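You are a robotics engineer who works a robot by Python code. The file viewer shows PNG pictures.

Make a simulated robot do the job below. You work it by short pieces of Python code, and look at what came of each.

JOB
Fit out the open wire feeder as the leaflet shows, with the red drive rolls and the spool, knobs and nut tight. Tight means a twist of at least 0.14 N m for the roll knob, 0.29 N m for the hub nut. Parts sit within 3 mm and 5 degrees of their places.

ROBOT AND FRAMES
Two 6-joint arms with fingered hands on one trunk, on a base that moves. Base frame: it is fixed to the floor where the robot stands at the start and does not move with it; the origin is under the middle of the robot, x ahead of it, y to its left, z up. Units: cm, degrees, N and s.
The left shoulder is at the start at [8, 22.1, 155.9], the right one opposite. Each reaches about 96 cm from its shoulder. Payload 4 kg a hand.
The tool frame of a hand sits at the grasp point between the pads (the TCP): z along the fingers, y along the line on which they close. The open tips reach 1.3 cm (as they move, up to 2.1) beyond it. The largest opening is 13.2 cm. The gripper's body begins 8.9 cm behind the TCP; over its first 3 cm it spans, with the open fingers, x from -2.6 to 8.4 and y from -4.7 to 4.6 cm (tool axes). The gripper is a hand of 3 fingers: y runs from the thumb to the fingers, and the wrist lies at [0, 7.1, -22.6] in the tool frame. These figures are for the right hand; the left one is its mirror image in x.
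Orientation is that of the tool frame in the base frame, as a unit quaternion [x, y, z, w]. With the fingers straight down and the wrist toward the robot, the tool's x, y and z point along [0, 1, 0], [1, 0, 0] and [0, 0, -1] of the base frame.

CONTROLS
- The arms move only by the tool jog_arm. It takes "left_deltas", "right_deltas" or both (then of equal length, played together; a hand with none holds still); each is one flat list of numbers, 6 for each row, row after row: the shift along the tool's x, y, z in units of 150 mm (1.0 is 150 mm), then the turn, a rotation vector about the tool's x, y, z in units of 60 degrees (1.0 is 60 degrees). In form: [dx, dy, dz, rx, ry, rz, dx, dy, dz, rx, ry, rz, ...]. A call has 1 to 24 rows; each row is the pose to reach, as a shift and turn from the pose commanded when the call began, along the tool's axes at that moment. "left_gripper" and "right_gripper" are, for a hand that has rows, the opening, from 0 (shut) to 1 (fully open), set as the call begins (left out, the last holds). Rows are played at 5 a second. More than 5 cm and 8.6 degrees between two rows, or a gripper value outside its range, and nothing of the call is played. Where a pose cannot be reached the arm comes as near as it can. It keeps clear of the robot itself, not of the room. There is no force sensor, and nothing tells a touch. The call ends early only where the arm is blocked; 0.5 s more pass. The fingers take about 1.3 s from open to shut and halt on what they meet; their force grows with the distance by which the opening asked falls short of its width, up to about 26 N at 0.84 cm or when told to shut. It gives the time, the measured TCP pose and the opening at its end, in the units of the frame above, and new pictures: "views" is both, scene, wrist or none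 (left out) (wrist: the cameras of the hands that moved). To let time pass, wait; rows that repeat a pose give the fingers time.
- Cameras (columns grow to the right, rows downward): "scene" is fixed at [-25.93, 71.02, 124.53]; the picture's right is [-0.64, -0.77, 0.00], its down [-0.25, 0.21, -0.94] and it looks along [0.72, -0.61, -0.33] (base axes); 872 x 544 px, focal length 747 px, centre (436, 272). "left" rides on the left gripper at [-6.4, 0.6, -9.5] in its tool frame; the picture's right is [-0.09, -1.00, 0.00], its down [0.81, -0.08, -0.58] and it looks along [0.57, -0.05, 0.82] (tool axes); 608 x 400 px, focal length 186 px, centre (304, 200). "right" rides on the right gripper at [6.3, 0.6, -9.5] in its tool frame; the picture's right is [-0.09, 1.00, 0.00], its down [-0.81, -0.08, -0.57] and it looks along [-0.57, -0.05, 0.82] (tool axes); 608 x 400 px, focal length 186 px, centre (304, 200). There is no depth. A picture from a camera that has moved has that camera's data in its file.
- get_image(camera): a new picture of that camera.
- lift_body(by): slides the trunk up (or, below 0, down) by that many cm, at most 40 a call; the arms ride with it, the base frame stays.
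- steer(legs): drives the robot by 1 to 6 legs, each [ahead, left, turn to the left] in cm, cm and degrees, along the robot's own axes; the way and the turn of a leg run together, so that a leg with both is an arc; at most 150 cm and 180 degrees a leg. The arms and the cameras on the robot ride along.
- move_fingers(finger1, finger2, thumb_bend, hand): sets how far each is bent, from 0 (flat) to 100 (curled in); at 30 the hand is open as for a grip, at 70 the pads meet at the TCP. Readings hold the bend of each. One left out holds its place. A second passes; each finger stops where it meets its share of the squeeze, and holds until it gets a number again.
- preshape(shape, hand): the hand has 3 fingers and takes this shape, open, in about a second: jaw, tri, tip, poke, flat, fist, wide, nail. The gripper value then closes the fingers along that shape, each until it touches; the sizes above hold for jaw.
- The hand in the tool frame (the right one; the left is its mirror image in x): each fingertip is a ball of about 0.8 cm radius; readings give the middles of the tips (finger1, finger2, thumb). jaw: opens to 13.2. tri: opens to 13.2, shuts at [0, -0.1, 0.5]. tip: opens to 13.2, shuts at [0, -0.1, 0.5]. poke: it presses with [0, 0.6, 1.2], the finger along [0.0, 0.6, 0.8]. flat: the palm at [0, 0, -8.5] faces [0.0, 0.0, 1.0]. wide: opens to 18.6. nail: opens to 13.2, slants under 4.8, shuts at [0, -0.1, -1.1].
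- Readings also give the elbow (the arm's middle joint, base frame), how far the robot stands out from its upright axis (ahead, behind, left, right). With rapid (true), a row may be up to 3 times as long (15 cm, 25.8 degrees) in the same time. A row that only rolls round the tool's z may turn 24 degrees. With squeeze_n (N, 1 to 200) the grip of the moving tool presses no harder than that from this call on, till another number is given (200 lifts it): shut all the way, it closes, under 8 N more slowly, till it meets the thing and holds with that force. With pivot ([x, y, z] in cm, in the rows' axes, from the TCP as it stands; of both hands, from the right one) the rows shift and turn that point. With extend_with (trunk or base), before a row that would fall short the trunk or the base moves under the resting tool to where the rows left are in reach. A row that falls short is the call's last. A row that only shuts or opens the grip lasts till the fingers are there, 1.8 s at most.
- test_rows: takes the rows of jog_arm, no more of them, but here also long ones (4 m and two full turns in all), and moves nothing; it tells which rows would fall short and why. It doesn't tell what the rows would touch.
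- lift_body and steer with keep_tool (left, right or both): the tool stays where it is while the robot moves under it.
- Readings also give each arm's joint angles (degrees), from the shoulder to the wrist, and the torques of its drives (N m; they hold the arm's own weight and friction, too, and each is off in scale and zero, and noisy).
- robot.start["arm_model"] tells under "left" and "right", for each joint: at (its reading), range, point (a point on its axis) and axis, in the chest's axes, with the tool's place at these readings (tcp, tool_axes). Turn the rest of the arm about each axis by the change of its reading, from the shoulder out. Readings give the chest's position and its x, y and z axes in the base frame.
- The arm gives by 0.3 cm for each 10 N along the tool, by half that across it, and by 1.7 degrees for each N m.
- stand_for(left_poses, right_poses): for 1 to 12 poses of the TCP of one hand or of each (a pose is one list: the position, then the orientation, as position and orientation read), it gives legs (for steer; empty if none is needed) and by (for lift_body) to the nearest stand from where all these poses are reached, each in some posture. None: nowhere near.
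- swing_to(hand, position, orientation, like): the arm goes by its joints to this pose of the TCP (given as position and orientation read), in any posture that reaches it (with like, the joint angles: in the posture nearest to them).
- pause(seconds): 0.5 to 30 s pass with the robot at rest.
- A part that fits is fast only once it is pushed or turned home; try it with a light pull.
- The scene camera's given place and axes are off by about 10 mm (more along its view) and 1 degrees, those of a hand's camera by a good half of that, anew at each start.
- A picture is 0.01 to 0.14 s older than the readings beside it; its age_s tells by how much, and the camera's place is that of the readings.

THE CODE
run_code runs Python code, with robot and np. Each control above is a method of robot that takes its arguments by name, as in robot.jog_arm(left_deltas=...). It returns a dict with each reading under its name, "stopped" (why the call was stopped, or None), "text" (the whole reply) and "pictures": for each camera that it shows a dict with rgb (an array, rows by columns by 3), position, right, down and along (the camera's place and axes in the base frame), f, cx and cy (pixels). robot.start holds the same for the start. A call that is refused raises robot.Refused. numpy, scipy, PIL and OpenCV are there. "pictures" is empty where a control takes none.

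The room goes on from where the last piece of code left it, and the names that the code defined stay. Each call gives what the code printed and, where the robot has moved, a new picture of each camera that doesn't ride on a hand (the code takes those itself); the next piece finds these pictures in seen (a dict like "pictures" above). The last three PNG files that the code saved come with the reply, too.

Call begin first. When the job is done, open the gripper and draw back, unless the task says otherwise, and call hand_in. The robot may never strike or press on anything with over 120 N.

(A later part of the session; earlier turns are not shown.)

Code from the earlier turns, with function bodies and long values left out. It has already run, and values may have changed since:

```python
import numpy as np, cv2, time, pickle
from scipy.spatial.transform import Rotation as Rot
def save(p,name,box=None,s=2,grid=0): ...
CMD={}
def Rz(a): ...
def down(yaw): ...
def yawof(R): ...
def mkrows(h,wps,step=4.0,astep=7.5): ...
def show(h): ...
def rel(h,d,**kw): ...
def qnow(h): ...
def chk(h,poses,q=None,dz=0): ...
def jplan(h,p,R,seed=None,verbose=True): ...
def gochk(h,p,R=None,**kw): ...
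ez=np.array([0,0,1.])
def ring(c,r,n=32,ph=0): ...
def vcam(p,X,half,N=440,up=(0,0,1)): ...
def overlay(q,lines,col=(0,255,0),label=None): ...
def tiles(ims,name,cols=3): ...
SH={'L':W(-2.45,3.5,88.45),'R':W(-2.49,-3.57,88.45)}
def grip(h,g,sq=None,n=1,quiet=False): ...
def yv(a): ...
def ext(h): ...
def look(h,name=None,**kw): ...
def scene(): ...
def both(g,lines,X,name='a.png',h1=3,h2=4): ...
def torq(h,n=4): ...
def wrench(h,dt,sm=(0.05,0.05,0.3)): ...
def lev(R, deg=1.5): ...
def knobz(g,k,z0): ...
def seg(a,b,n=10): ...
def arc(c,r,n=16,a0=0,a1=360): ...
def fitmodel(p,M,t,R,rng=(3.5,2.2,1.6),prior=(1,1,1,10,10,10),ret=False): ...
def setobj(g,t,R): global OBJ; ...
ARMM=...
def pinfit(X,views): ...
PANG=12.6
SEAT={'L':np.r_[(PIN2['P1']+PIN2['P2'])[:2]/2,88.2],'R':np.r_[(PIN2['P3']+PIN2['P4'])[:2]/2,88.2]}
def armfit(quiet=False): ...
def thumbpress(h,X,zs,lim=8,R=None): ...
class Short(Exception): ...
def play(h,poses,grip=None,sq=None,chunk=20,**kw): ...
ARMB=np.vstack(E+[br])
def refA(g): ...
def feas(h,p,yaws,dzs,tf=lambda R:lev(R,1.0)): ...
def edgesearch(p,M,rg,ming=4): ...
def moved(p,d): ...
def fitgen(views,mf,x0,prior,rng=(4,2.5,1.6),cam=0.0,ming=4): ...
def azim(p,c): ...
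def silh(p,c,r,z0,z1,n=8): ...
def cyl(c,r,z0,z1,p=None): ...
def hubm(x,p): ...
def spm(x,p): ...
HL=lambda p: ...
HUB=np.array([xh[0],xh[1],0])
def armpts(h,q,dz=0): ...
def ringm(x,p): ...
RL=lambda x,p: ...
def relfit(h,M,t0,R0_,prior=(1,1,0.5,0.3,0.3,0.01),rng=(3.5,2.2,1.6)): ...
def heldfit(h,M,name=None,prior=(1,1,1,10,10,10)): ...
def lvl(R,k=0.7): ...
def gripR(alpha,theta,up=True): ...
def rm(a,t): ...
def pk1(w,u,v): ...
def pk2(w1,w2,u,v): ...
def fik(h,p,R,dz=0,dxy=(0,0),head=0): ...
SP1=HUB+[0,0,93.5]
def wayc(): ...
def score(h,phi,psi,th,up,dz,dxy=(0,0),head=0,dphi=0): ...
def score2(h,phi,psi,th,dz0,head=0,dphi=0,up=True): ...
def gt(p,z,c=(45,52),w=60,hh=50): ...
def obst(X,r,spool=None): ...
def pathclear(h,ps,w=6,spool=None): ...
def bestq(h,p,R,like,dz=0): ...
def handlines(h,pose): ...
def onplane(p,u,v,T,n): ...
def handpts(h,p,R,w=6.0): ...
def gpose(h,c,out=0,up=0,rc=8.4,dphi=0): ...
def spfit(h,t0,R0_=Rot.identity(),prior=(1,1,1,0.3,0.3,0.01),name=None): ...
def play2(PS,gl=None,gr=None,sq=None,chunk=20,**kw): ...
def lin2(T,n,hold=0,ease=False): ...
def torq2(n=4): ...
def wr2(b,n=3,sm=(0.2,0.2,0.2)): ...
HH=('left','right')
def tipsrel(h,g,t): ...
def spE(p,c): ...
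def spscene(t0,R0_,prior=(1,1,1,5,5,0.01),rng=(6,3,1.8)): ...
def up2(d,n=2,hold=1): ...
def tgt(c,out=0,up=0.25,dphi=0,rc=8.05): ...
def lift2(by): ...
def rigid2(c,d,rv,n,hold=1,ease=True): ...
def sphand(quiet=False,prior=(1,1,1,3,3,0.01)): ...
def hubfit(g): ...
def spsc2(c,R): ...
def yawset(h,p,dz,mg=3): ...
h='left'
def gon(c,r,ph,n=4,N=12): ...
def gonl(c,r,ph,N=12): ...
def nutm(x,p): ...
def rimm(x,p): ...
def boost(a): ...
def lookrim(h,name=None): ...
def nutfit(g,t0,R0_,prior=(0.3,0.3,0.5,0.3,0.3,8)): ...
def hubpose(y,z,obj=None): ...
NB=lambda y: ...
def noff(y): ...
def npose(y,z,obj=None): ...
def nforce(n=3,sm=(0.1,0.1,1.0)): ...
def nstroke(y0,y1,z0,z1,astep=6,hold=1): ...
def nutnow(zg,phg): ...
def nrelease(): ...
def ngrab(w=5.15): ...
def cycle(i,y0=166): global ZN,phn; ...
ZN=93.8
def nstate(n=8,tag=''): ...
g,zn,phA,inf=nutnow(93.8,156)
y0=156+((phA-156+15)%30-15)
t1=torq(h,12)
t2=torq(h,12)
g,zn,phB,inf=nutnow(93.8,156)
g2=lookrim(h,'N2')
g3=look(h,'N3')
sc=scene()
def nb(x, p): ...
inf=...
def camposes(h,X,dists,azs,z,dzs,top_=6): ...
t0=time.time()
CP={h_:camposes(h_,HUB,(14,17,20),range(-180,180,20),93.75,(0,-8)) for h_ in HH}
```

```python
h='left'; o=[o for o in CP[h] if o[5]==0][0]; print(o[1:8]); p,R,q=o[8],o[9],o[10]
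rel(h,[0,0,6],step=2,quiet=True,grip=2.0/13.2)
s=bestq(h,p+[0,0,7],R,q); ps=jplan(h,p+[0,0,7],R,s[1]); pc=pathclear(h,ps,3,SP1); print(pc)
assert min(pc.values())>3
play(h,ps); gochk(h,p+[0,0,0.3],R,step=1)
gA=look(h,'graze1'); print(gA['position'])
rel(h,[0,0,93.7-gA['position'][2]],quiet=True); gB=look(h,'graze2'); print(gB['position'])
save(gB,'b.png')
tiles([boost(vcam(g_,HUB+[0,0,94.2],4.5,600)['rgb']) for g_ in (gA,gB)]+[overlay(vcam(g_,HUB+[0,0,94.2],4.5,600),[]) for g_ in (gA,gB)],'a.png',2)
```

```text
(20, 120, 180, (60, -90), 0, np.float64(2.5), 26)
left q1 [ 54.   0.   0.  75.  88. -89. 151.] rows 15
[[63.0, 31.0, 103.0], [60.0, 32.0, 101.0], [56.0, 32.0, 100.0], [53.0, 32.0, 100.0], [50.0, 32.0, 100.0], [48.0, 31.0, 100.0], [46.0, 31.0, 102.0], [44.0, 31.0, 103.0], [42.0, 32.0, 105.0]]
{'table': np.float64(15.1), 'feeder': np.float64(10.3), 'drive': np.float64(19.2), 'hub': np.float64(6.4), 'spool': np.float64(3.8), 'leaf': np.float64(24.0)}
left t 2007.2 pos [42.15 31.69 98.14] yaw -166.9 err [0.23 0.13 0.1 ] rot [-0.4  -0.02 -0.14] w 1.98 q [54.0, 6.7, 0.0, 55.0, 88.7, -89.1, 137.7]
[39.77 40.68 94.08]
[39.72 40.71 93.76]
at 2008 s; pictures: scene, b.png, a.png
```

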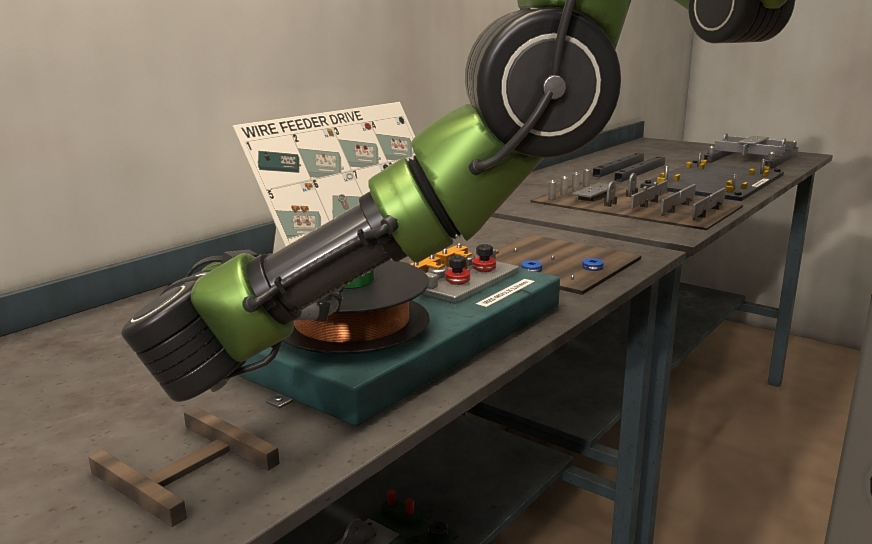

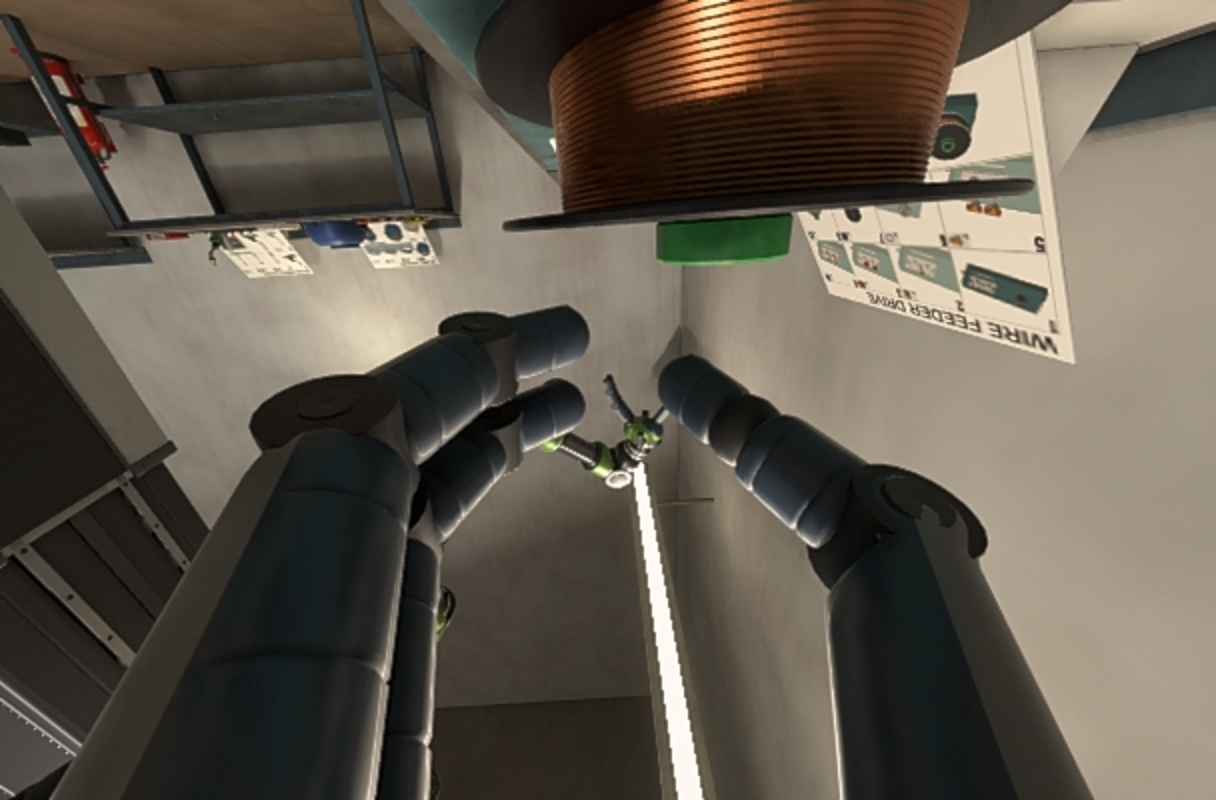

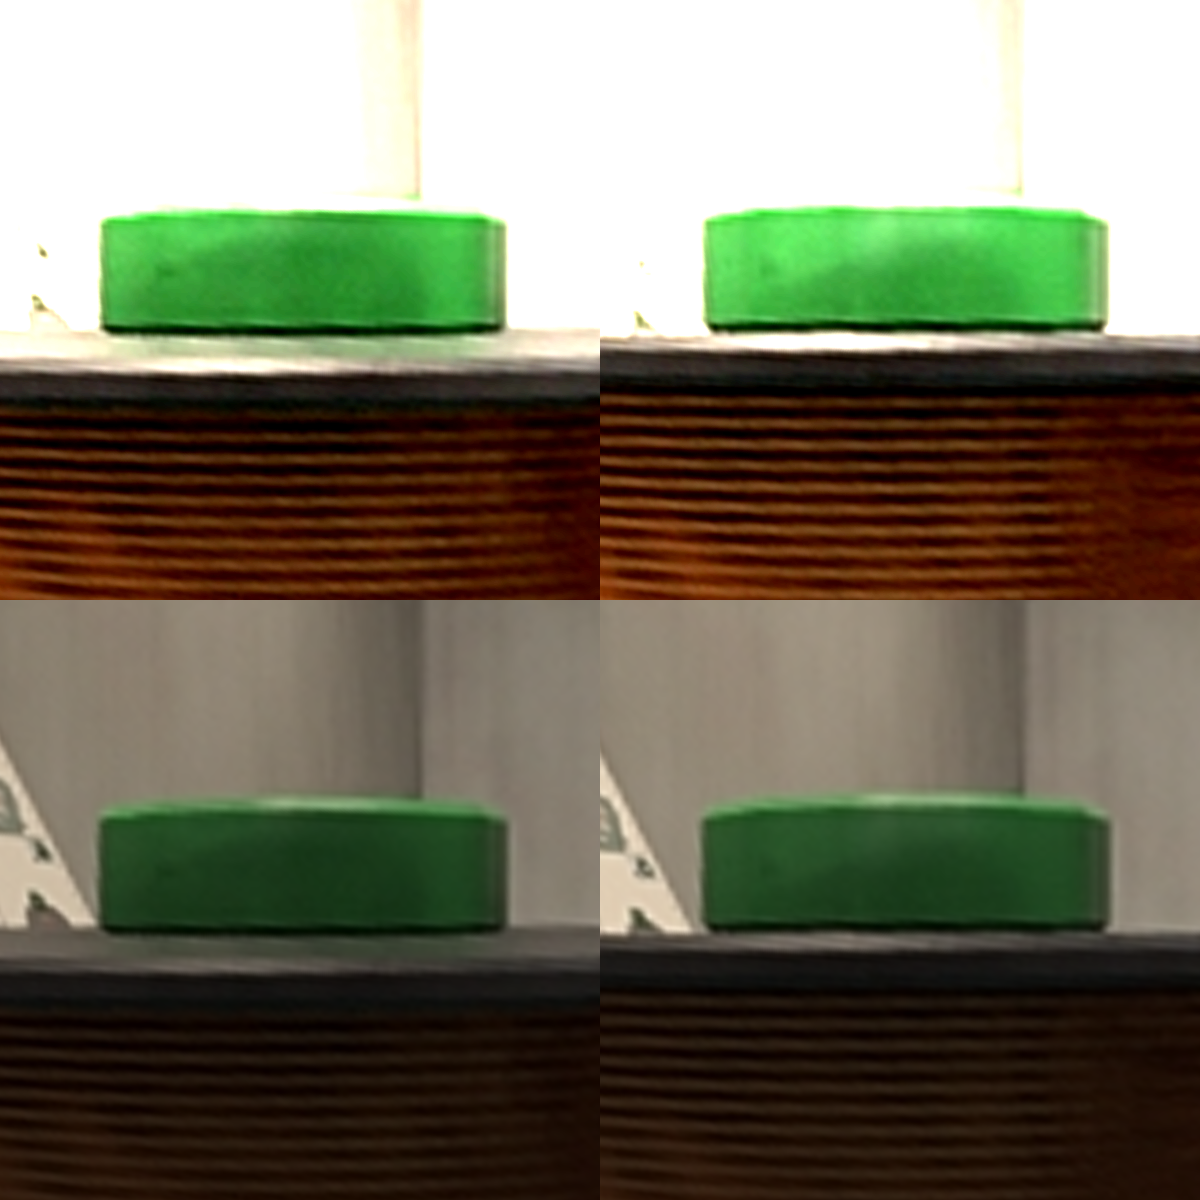

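```python
h='left'
gochk(h,CMD[h][0]+[0,0,9],step=1.5,quiet=True)
p,R=np.array([52,42,112.]),down(135); s=bestq(h,p,R,[30,17,0,100,40,-105,115]); ps=jplan(h,p,R,s[1],verbose=False); pc=pathclear(h,ps,13,SP1); print(s[0],pc)
assert min(pc.values())>4
play(h,ps); grip(h,1.0,sq=200)
h='right'
p,R=np.array([57.,-2,100]),lev(down(-100),1.0); s=bestq(h,p,R,qnow(h)); print(s[0],s[1].round(0))
ps=mkrows(h,[([58,-10,108],down(-120)),(p,R)],3,6); pc=pathclear(h,ps,13,SP1); print(chk(h,ps),pc)
assert min(pc.values())>3 and chk(h,ps)[0]<0.1
play(h,ps); g=look(h,'final'); print(g['n'],g['d'])
for k in 'LR':
    t,Rr,inf=fitmodel(g,ARMB[ARMB[:,0]>-1.03],SEAT[k],Rz(PANG),prior=(1,1,0.3,2,2,10)); print(k,t-SEAT[k],Rr.as_euler('zyx',degrees=True),inf)
    print('knob',k,knobz(g,k,91.87))
sc=scene(); save(g,'b.png')
L=[SEAT[k]+Rz(PANG).apply(l) for l in ARMM[:2] for k in 'LR']+[ring(np.r_[SH[k][:2],91.87],1.2) for k in 'LR']
both(g,L,np.array([55,0.3,90]),h1=9,h2=8)
```

```text
12.123104361724728 {'table': np.float64(17.7), 'feeder': np.float64(14.8), 'drive': np.float64(25.4), 'hub': np.float64(12.8), 'spool': np.float64(10.2), 'leaf': np.float64(35.3)}
left g 1.0 w 13.17 bend [30.0, 30.0, 30.0] tips [[-1.16, 7.38, 0.52], [1.23, 7.37, 0.48], [0.03, -7.54, 0.35]]
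36.00475431009386 [-16.  18.   0.  78.  35. -79. 114.]
(np.float64(0.0), np.float64(16.9), array([-16.,  18.,   0.,  78.,  35., -79., 114.])) {'table': np.float64(16.6), 'feeder': np.float64(11.6), 'drive': np.float64(6.6), 'hub': np.float64(17.2), 'spool': np.float64(10.8), 'leaf': np.float64(25.0)}
6 [-0.01  0.05  0.01  0.   -0.    0.04]
L [ 0.02 -0.09  0.14] [13.9   2.38 -2.69] (82, 0.19)
knob L (np.float64(91.69), np.float64(7.5), 0.07, 0.029)
R [-0.05 -0.02 -0.28] [12.79  1.22  0.9 ] (82, 0.2)
knob R (np.float64(91.79), np.float64(20.3), 0.04, 0.028)
at 2017 s; pictures: scene, b.png, a.png
```

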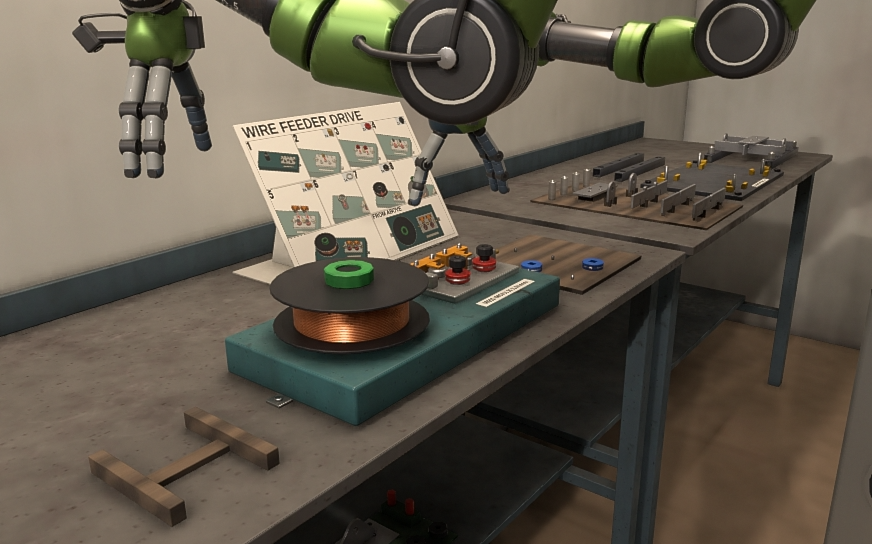

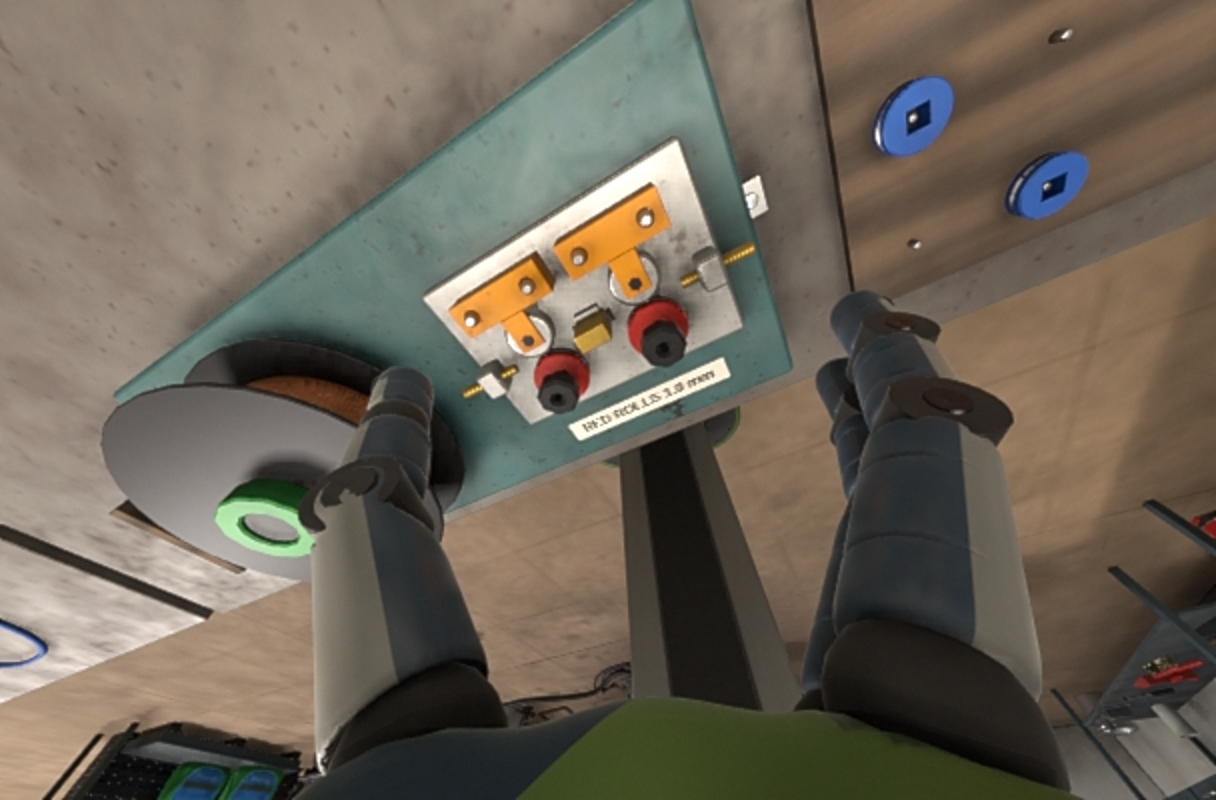

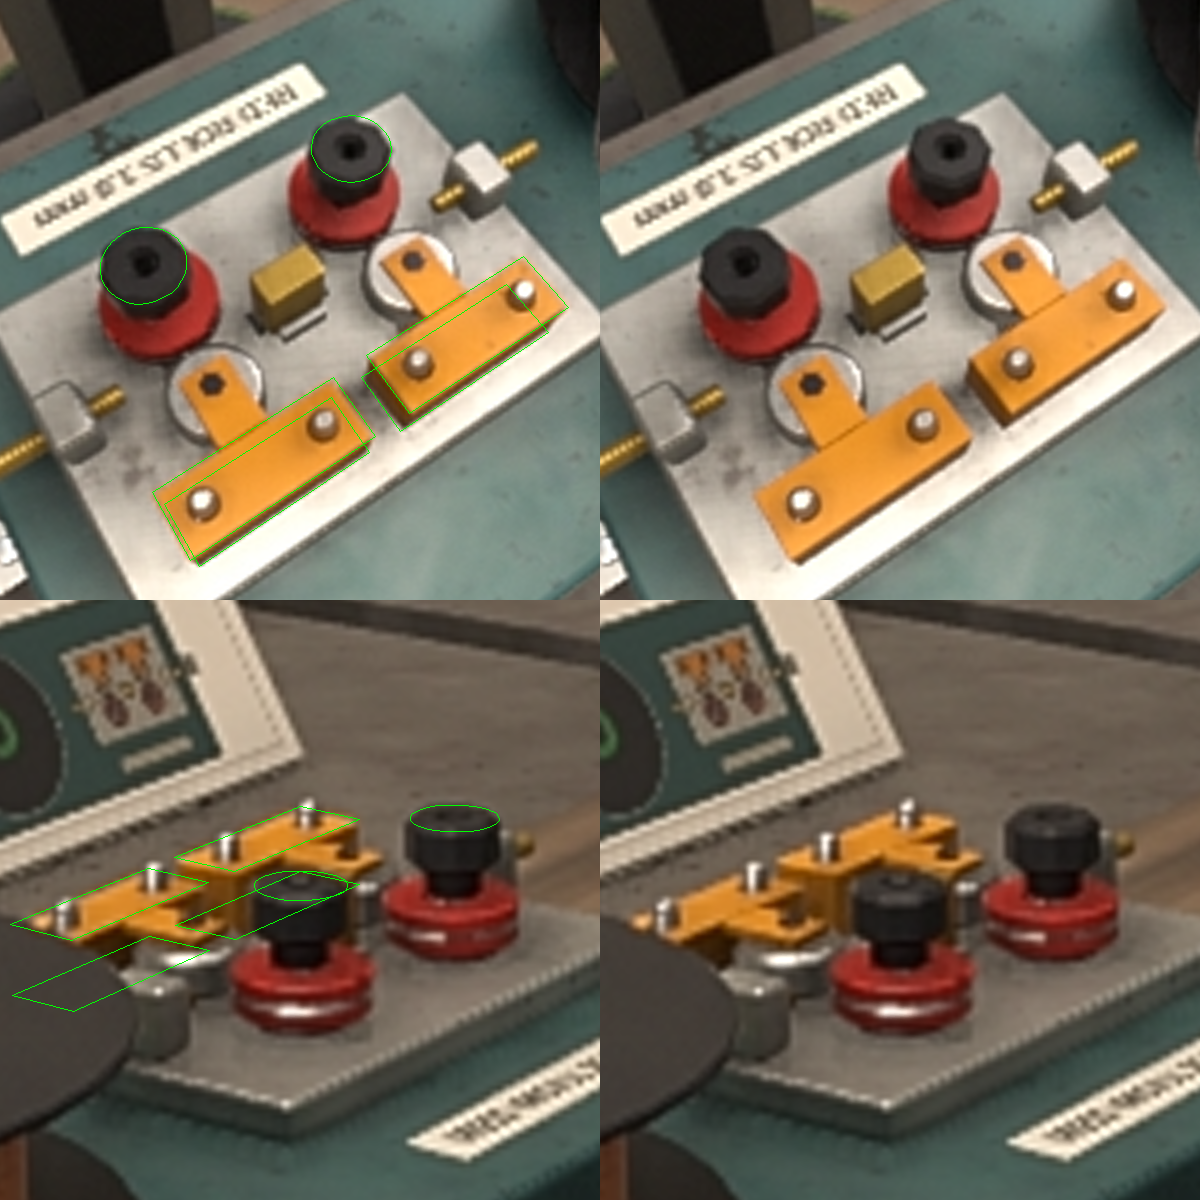

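```python
h='right'
ps=mkrows(h,[([56,-8,108],down(-120)),([50,-36,112],down(-135))],3,6); print(chk(h,ps),pathclear(h,ps,13,SP1))
play(h,ps,grip=1.0); robot.pause(seconds=3); show('left'); show('right')
sc=scene(); s0=dict(sc); s0['rgb']=robot.start['pictures']['scene']['rgb']
tiles([s0['rgb'],sc['rgb']],'a.png',1)
```

```text
(np.float64(0.0), np.float64(13.3), array([  27.,   10.,    0.,  110.,   39., -102.,  122.])) {'table': np.float64(18.7), 'feeder': np.float64(13.7), 'drive': np.float64(8.7), 'hub': np.float64(19.3), 'spool': np.float64(13.2), 'leaf': np.float64(26.0)}
left t 2021.1 pos [ 52.04  42.27 111.93] yaw 135.0 err [ 0.04  0.27 -0.07] rot [-0.19  0.17  0.03] w 13.2 q [33.0, 16.1, 0.0, 101.1, 40.4, -103.4, 116.7]
right t 2021.1 pos [ 50.26 -35.92 112.11] yaw -135.0 err [0.26 0.08 0.11] rot [-0.04 -0.11 -0.03] w 13.11 q [27.1, 9.4, 0.0, 110.6, 38.9, -102.1, 122.4]
at 2024 s; pictures: scene, a.png
```

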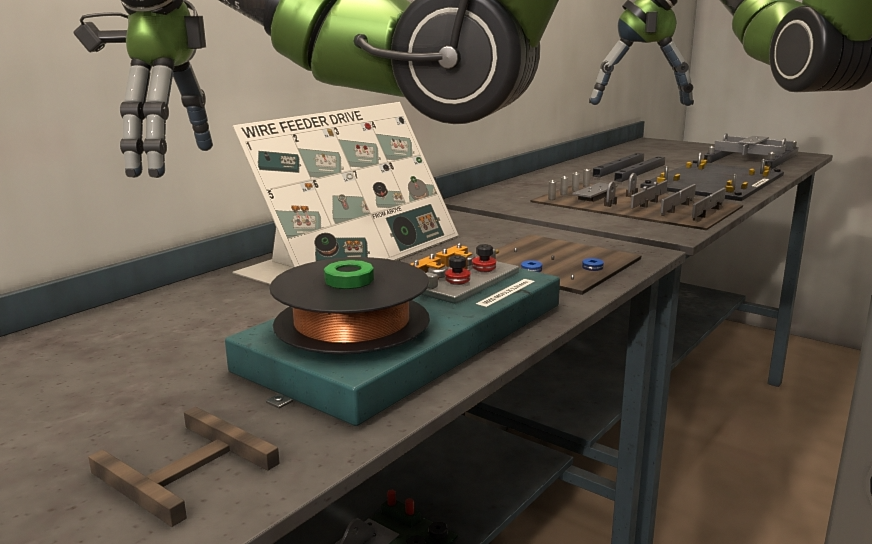

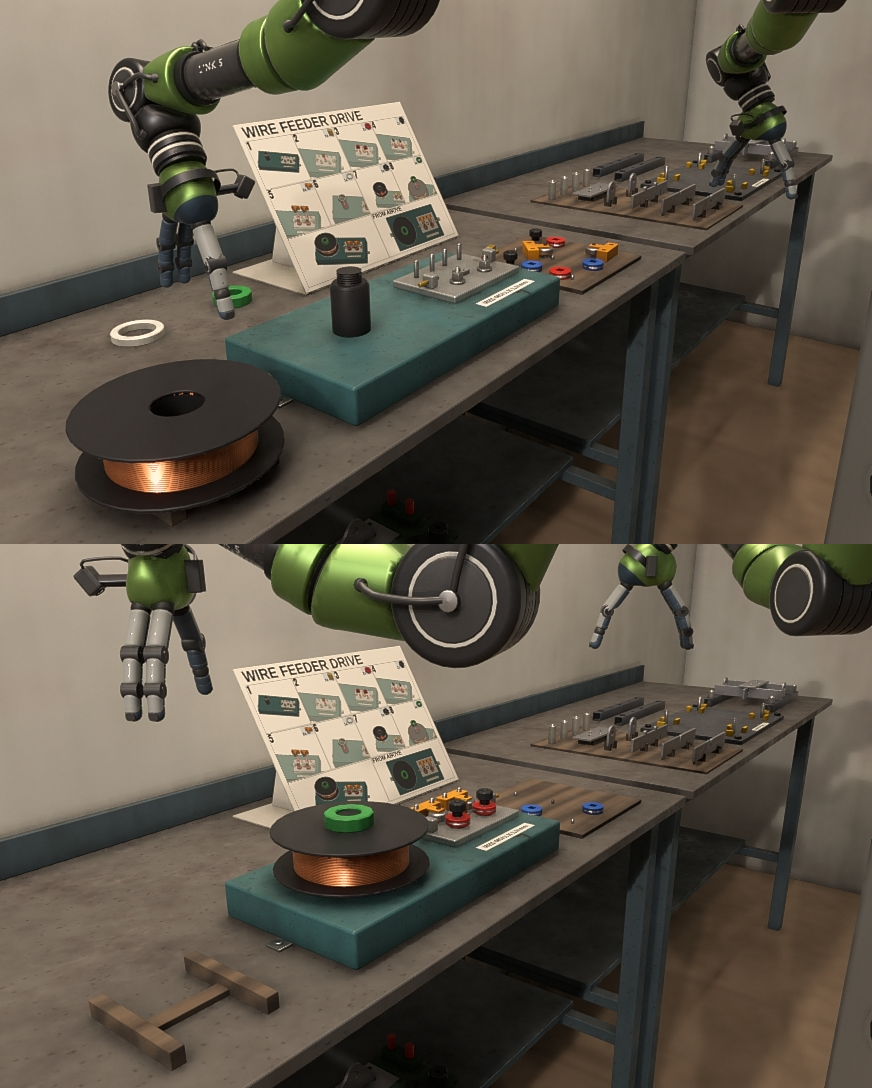

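Request:
hand_in()

```text
Handed in.
```

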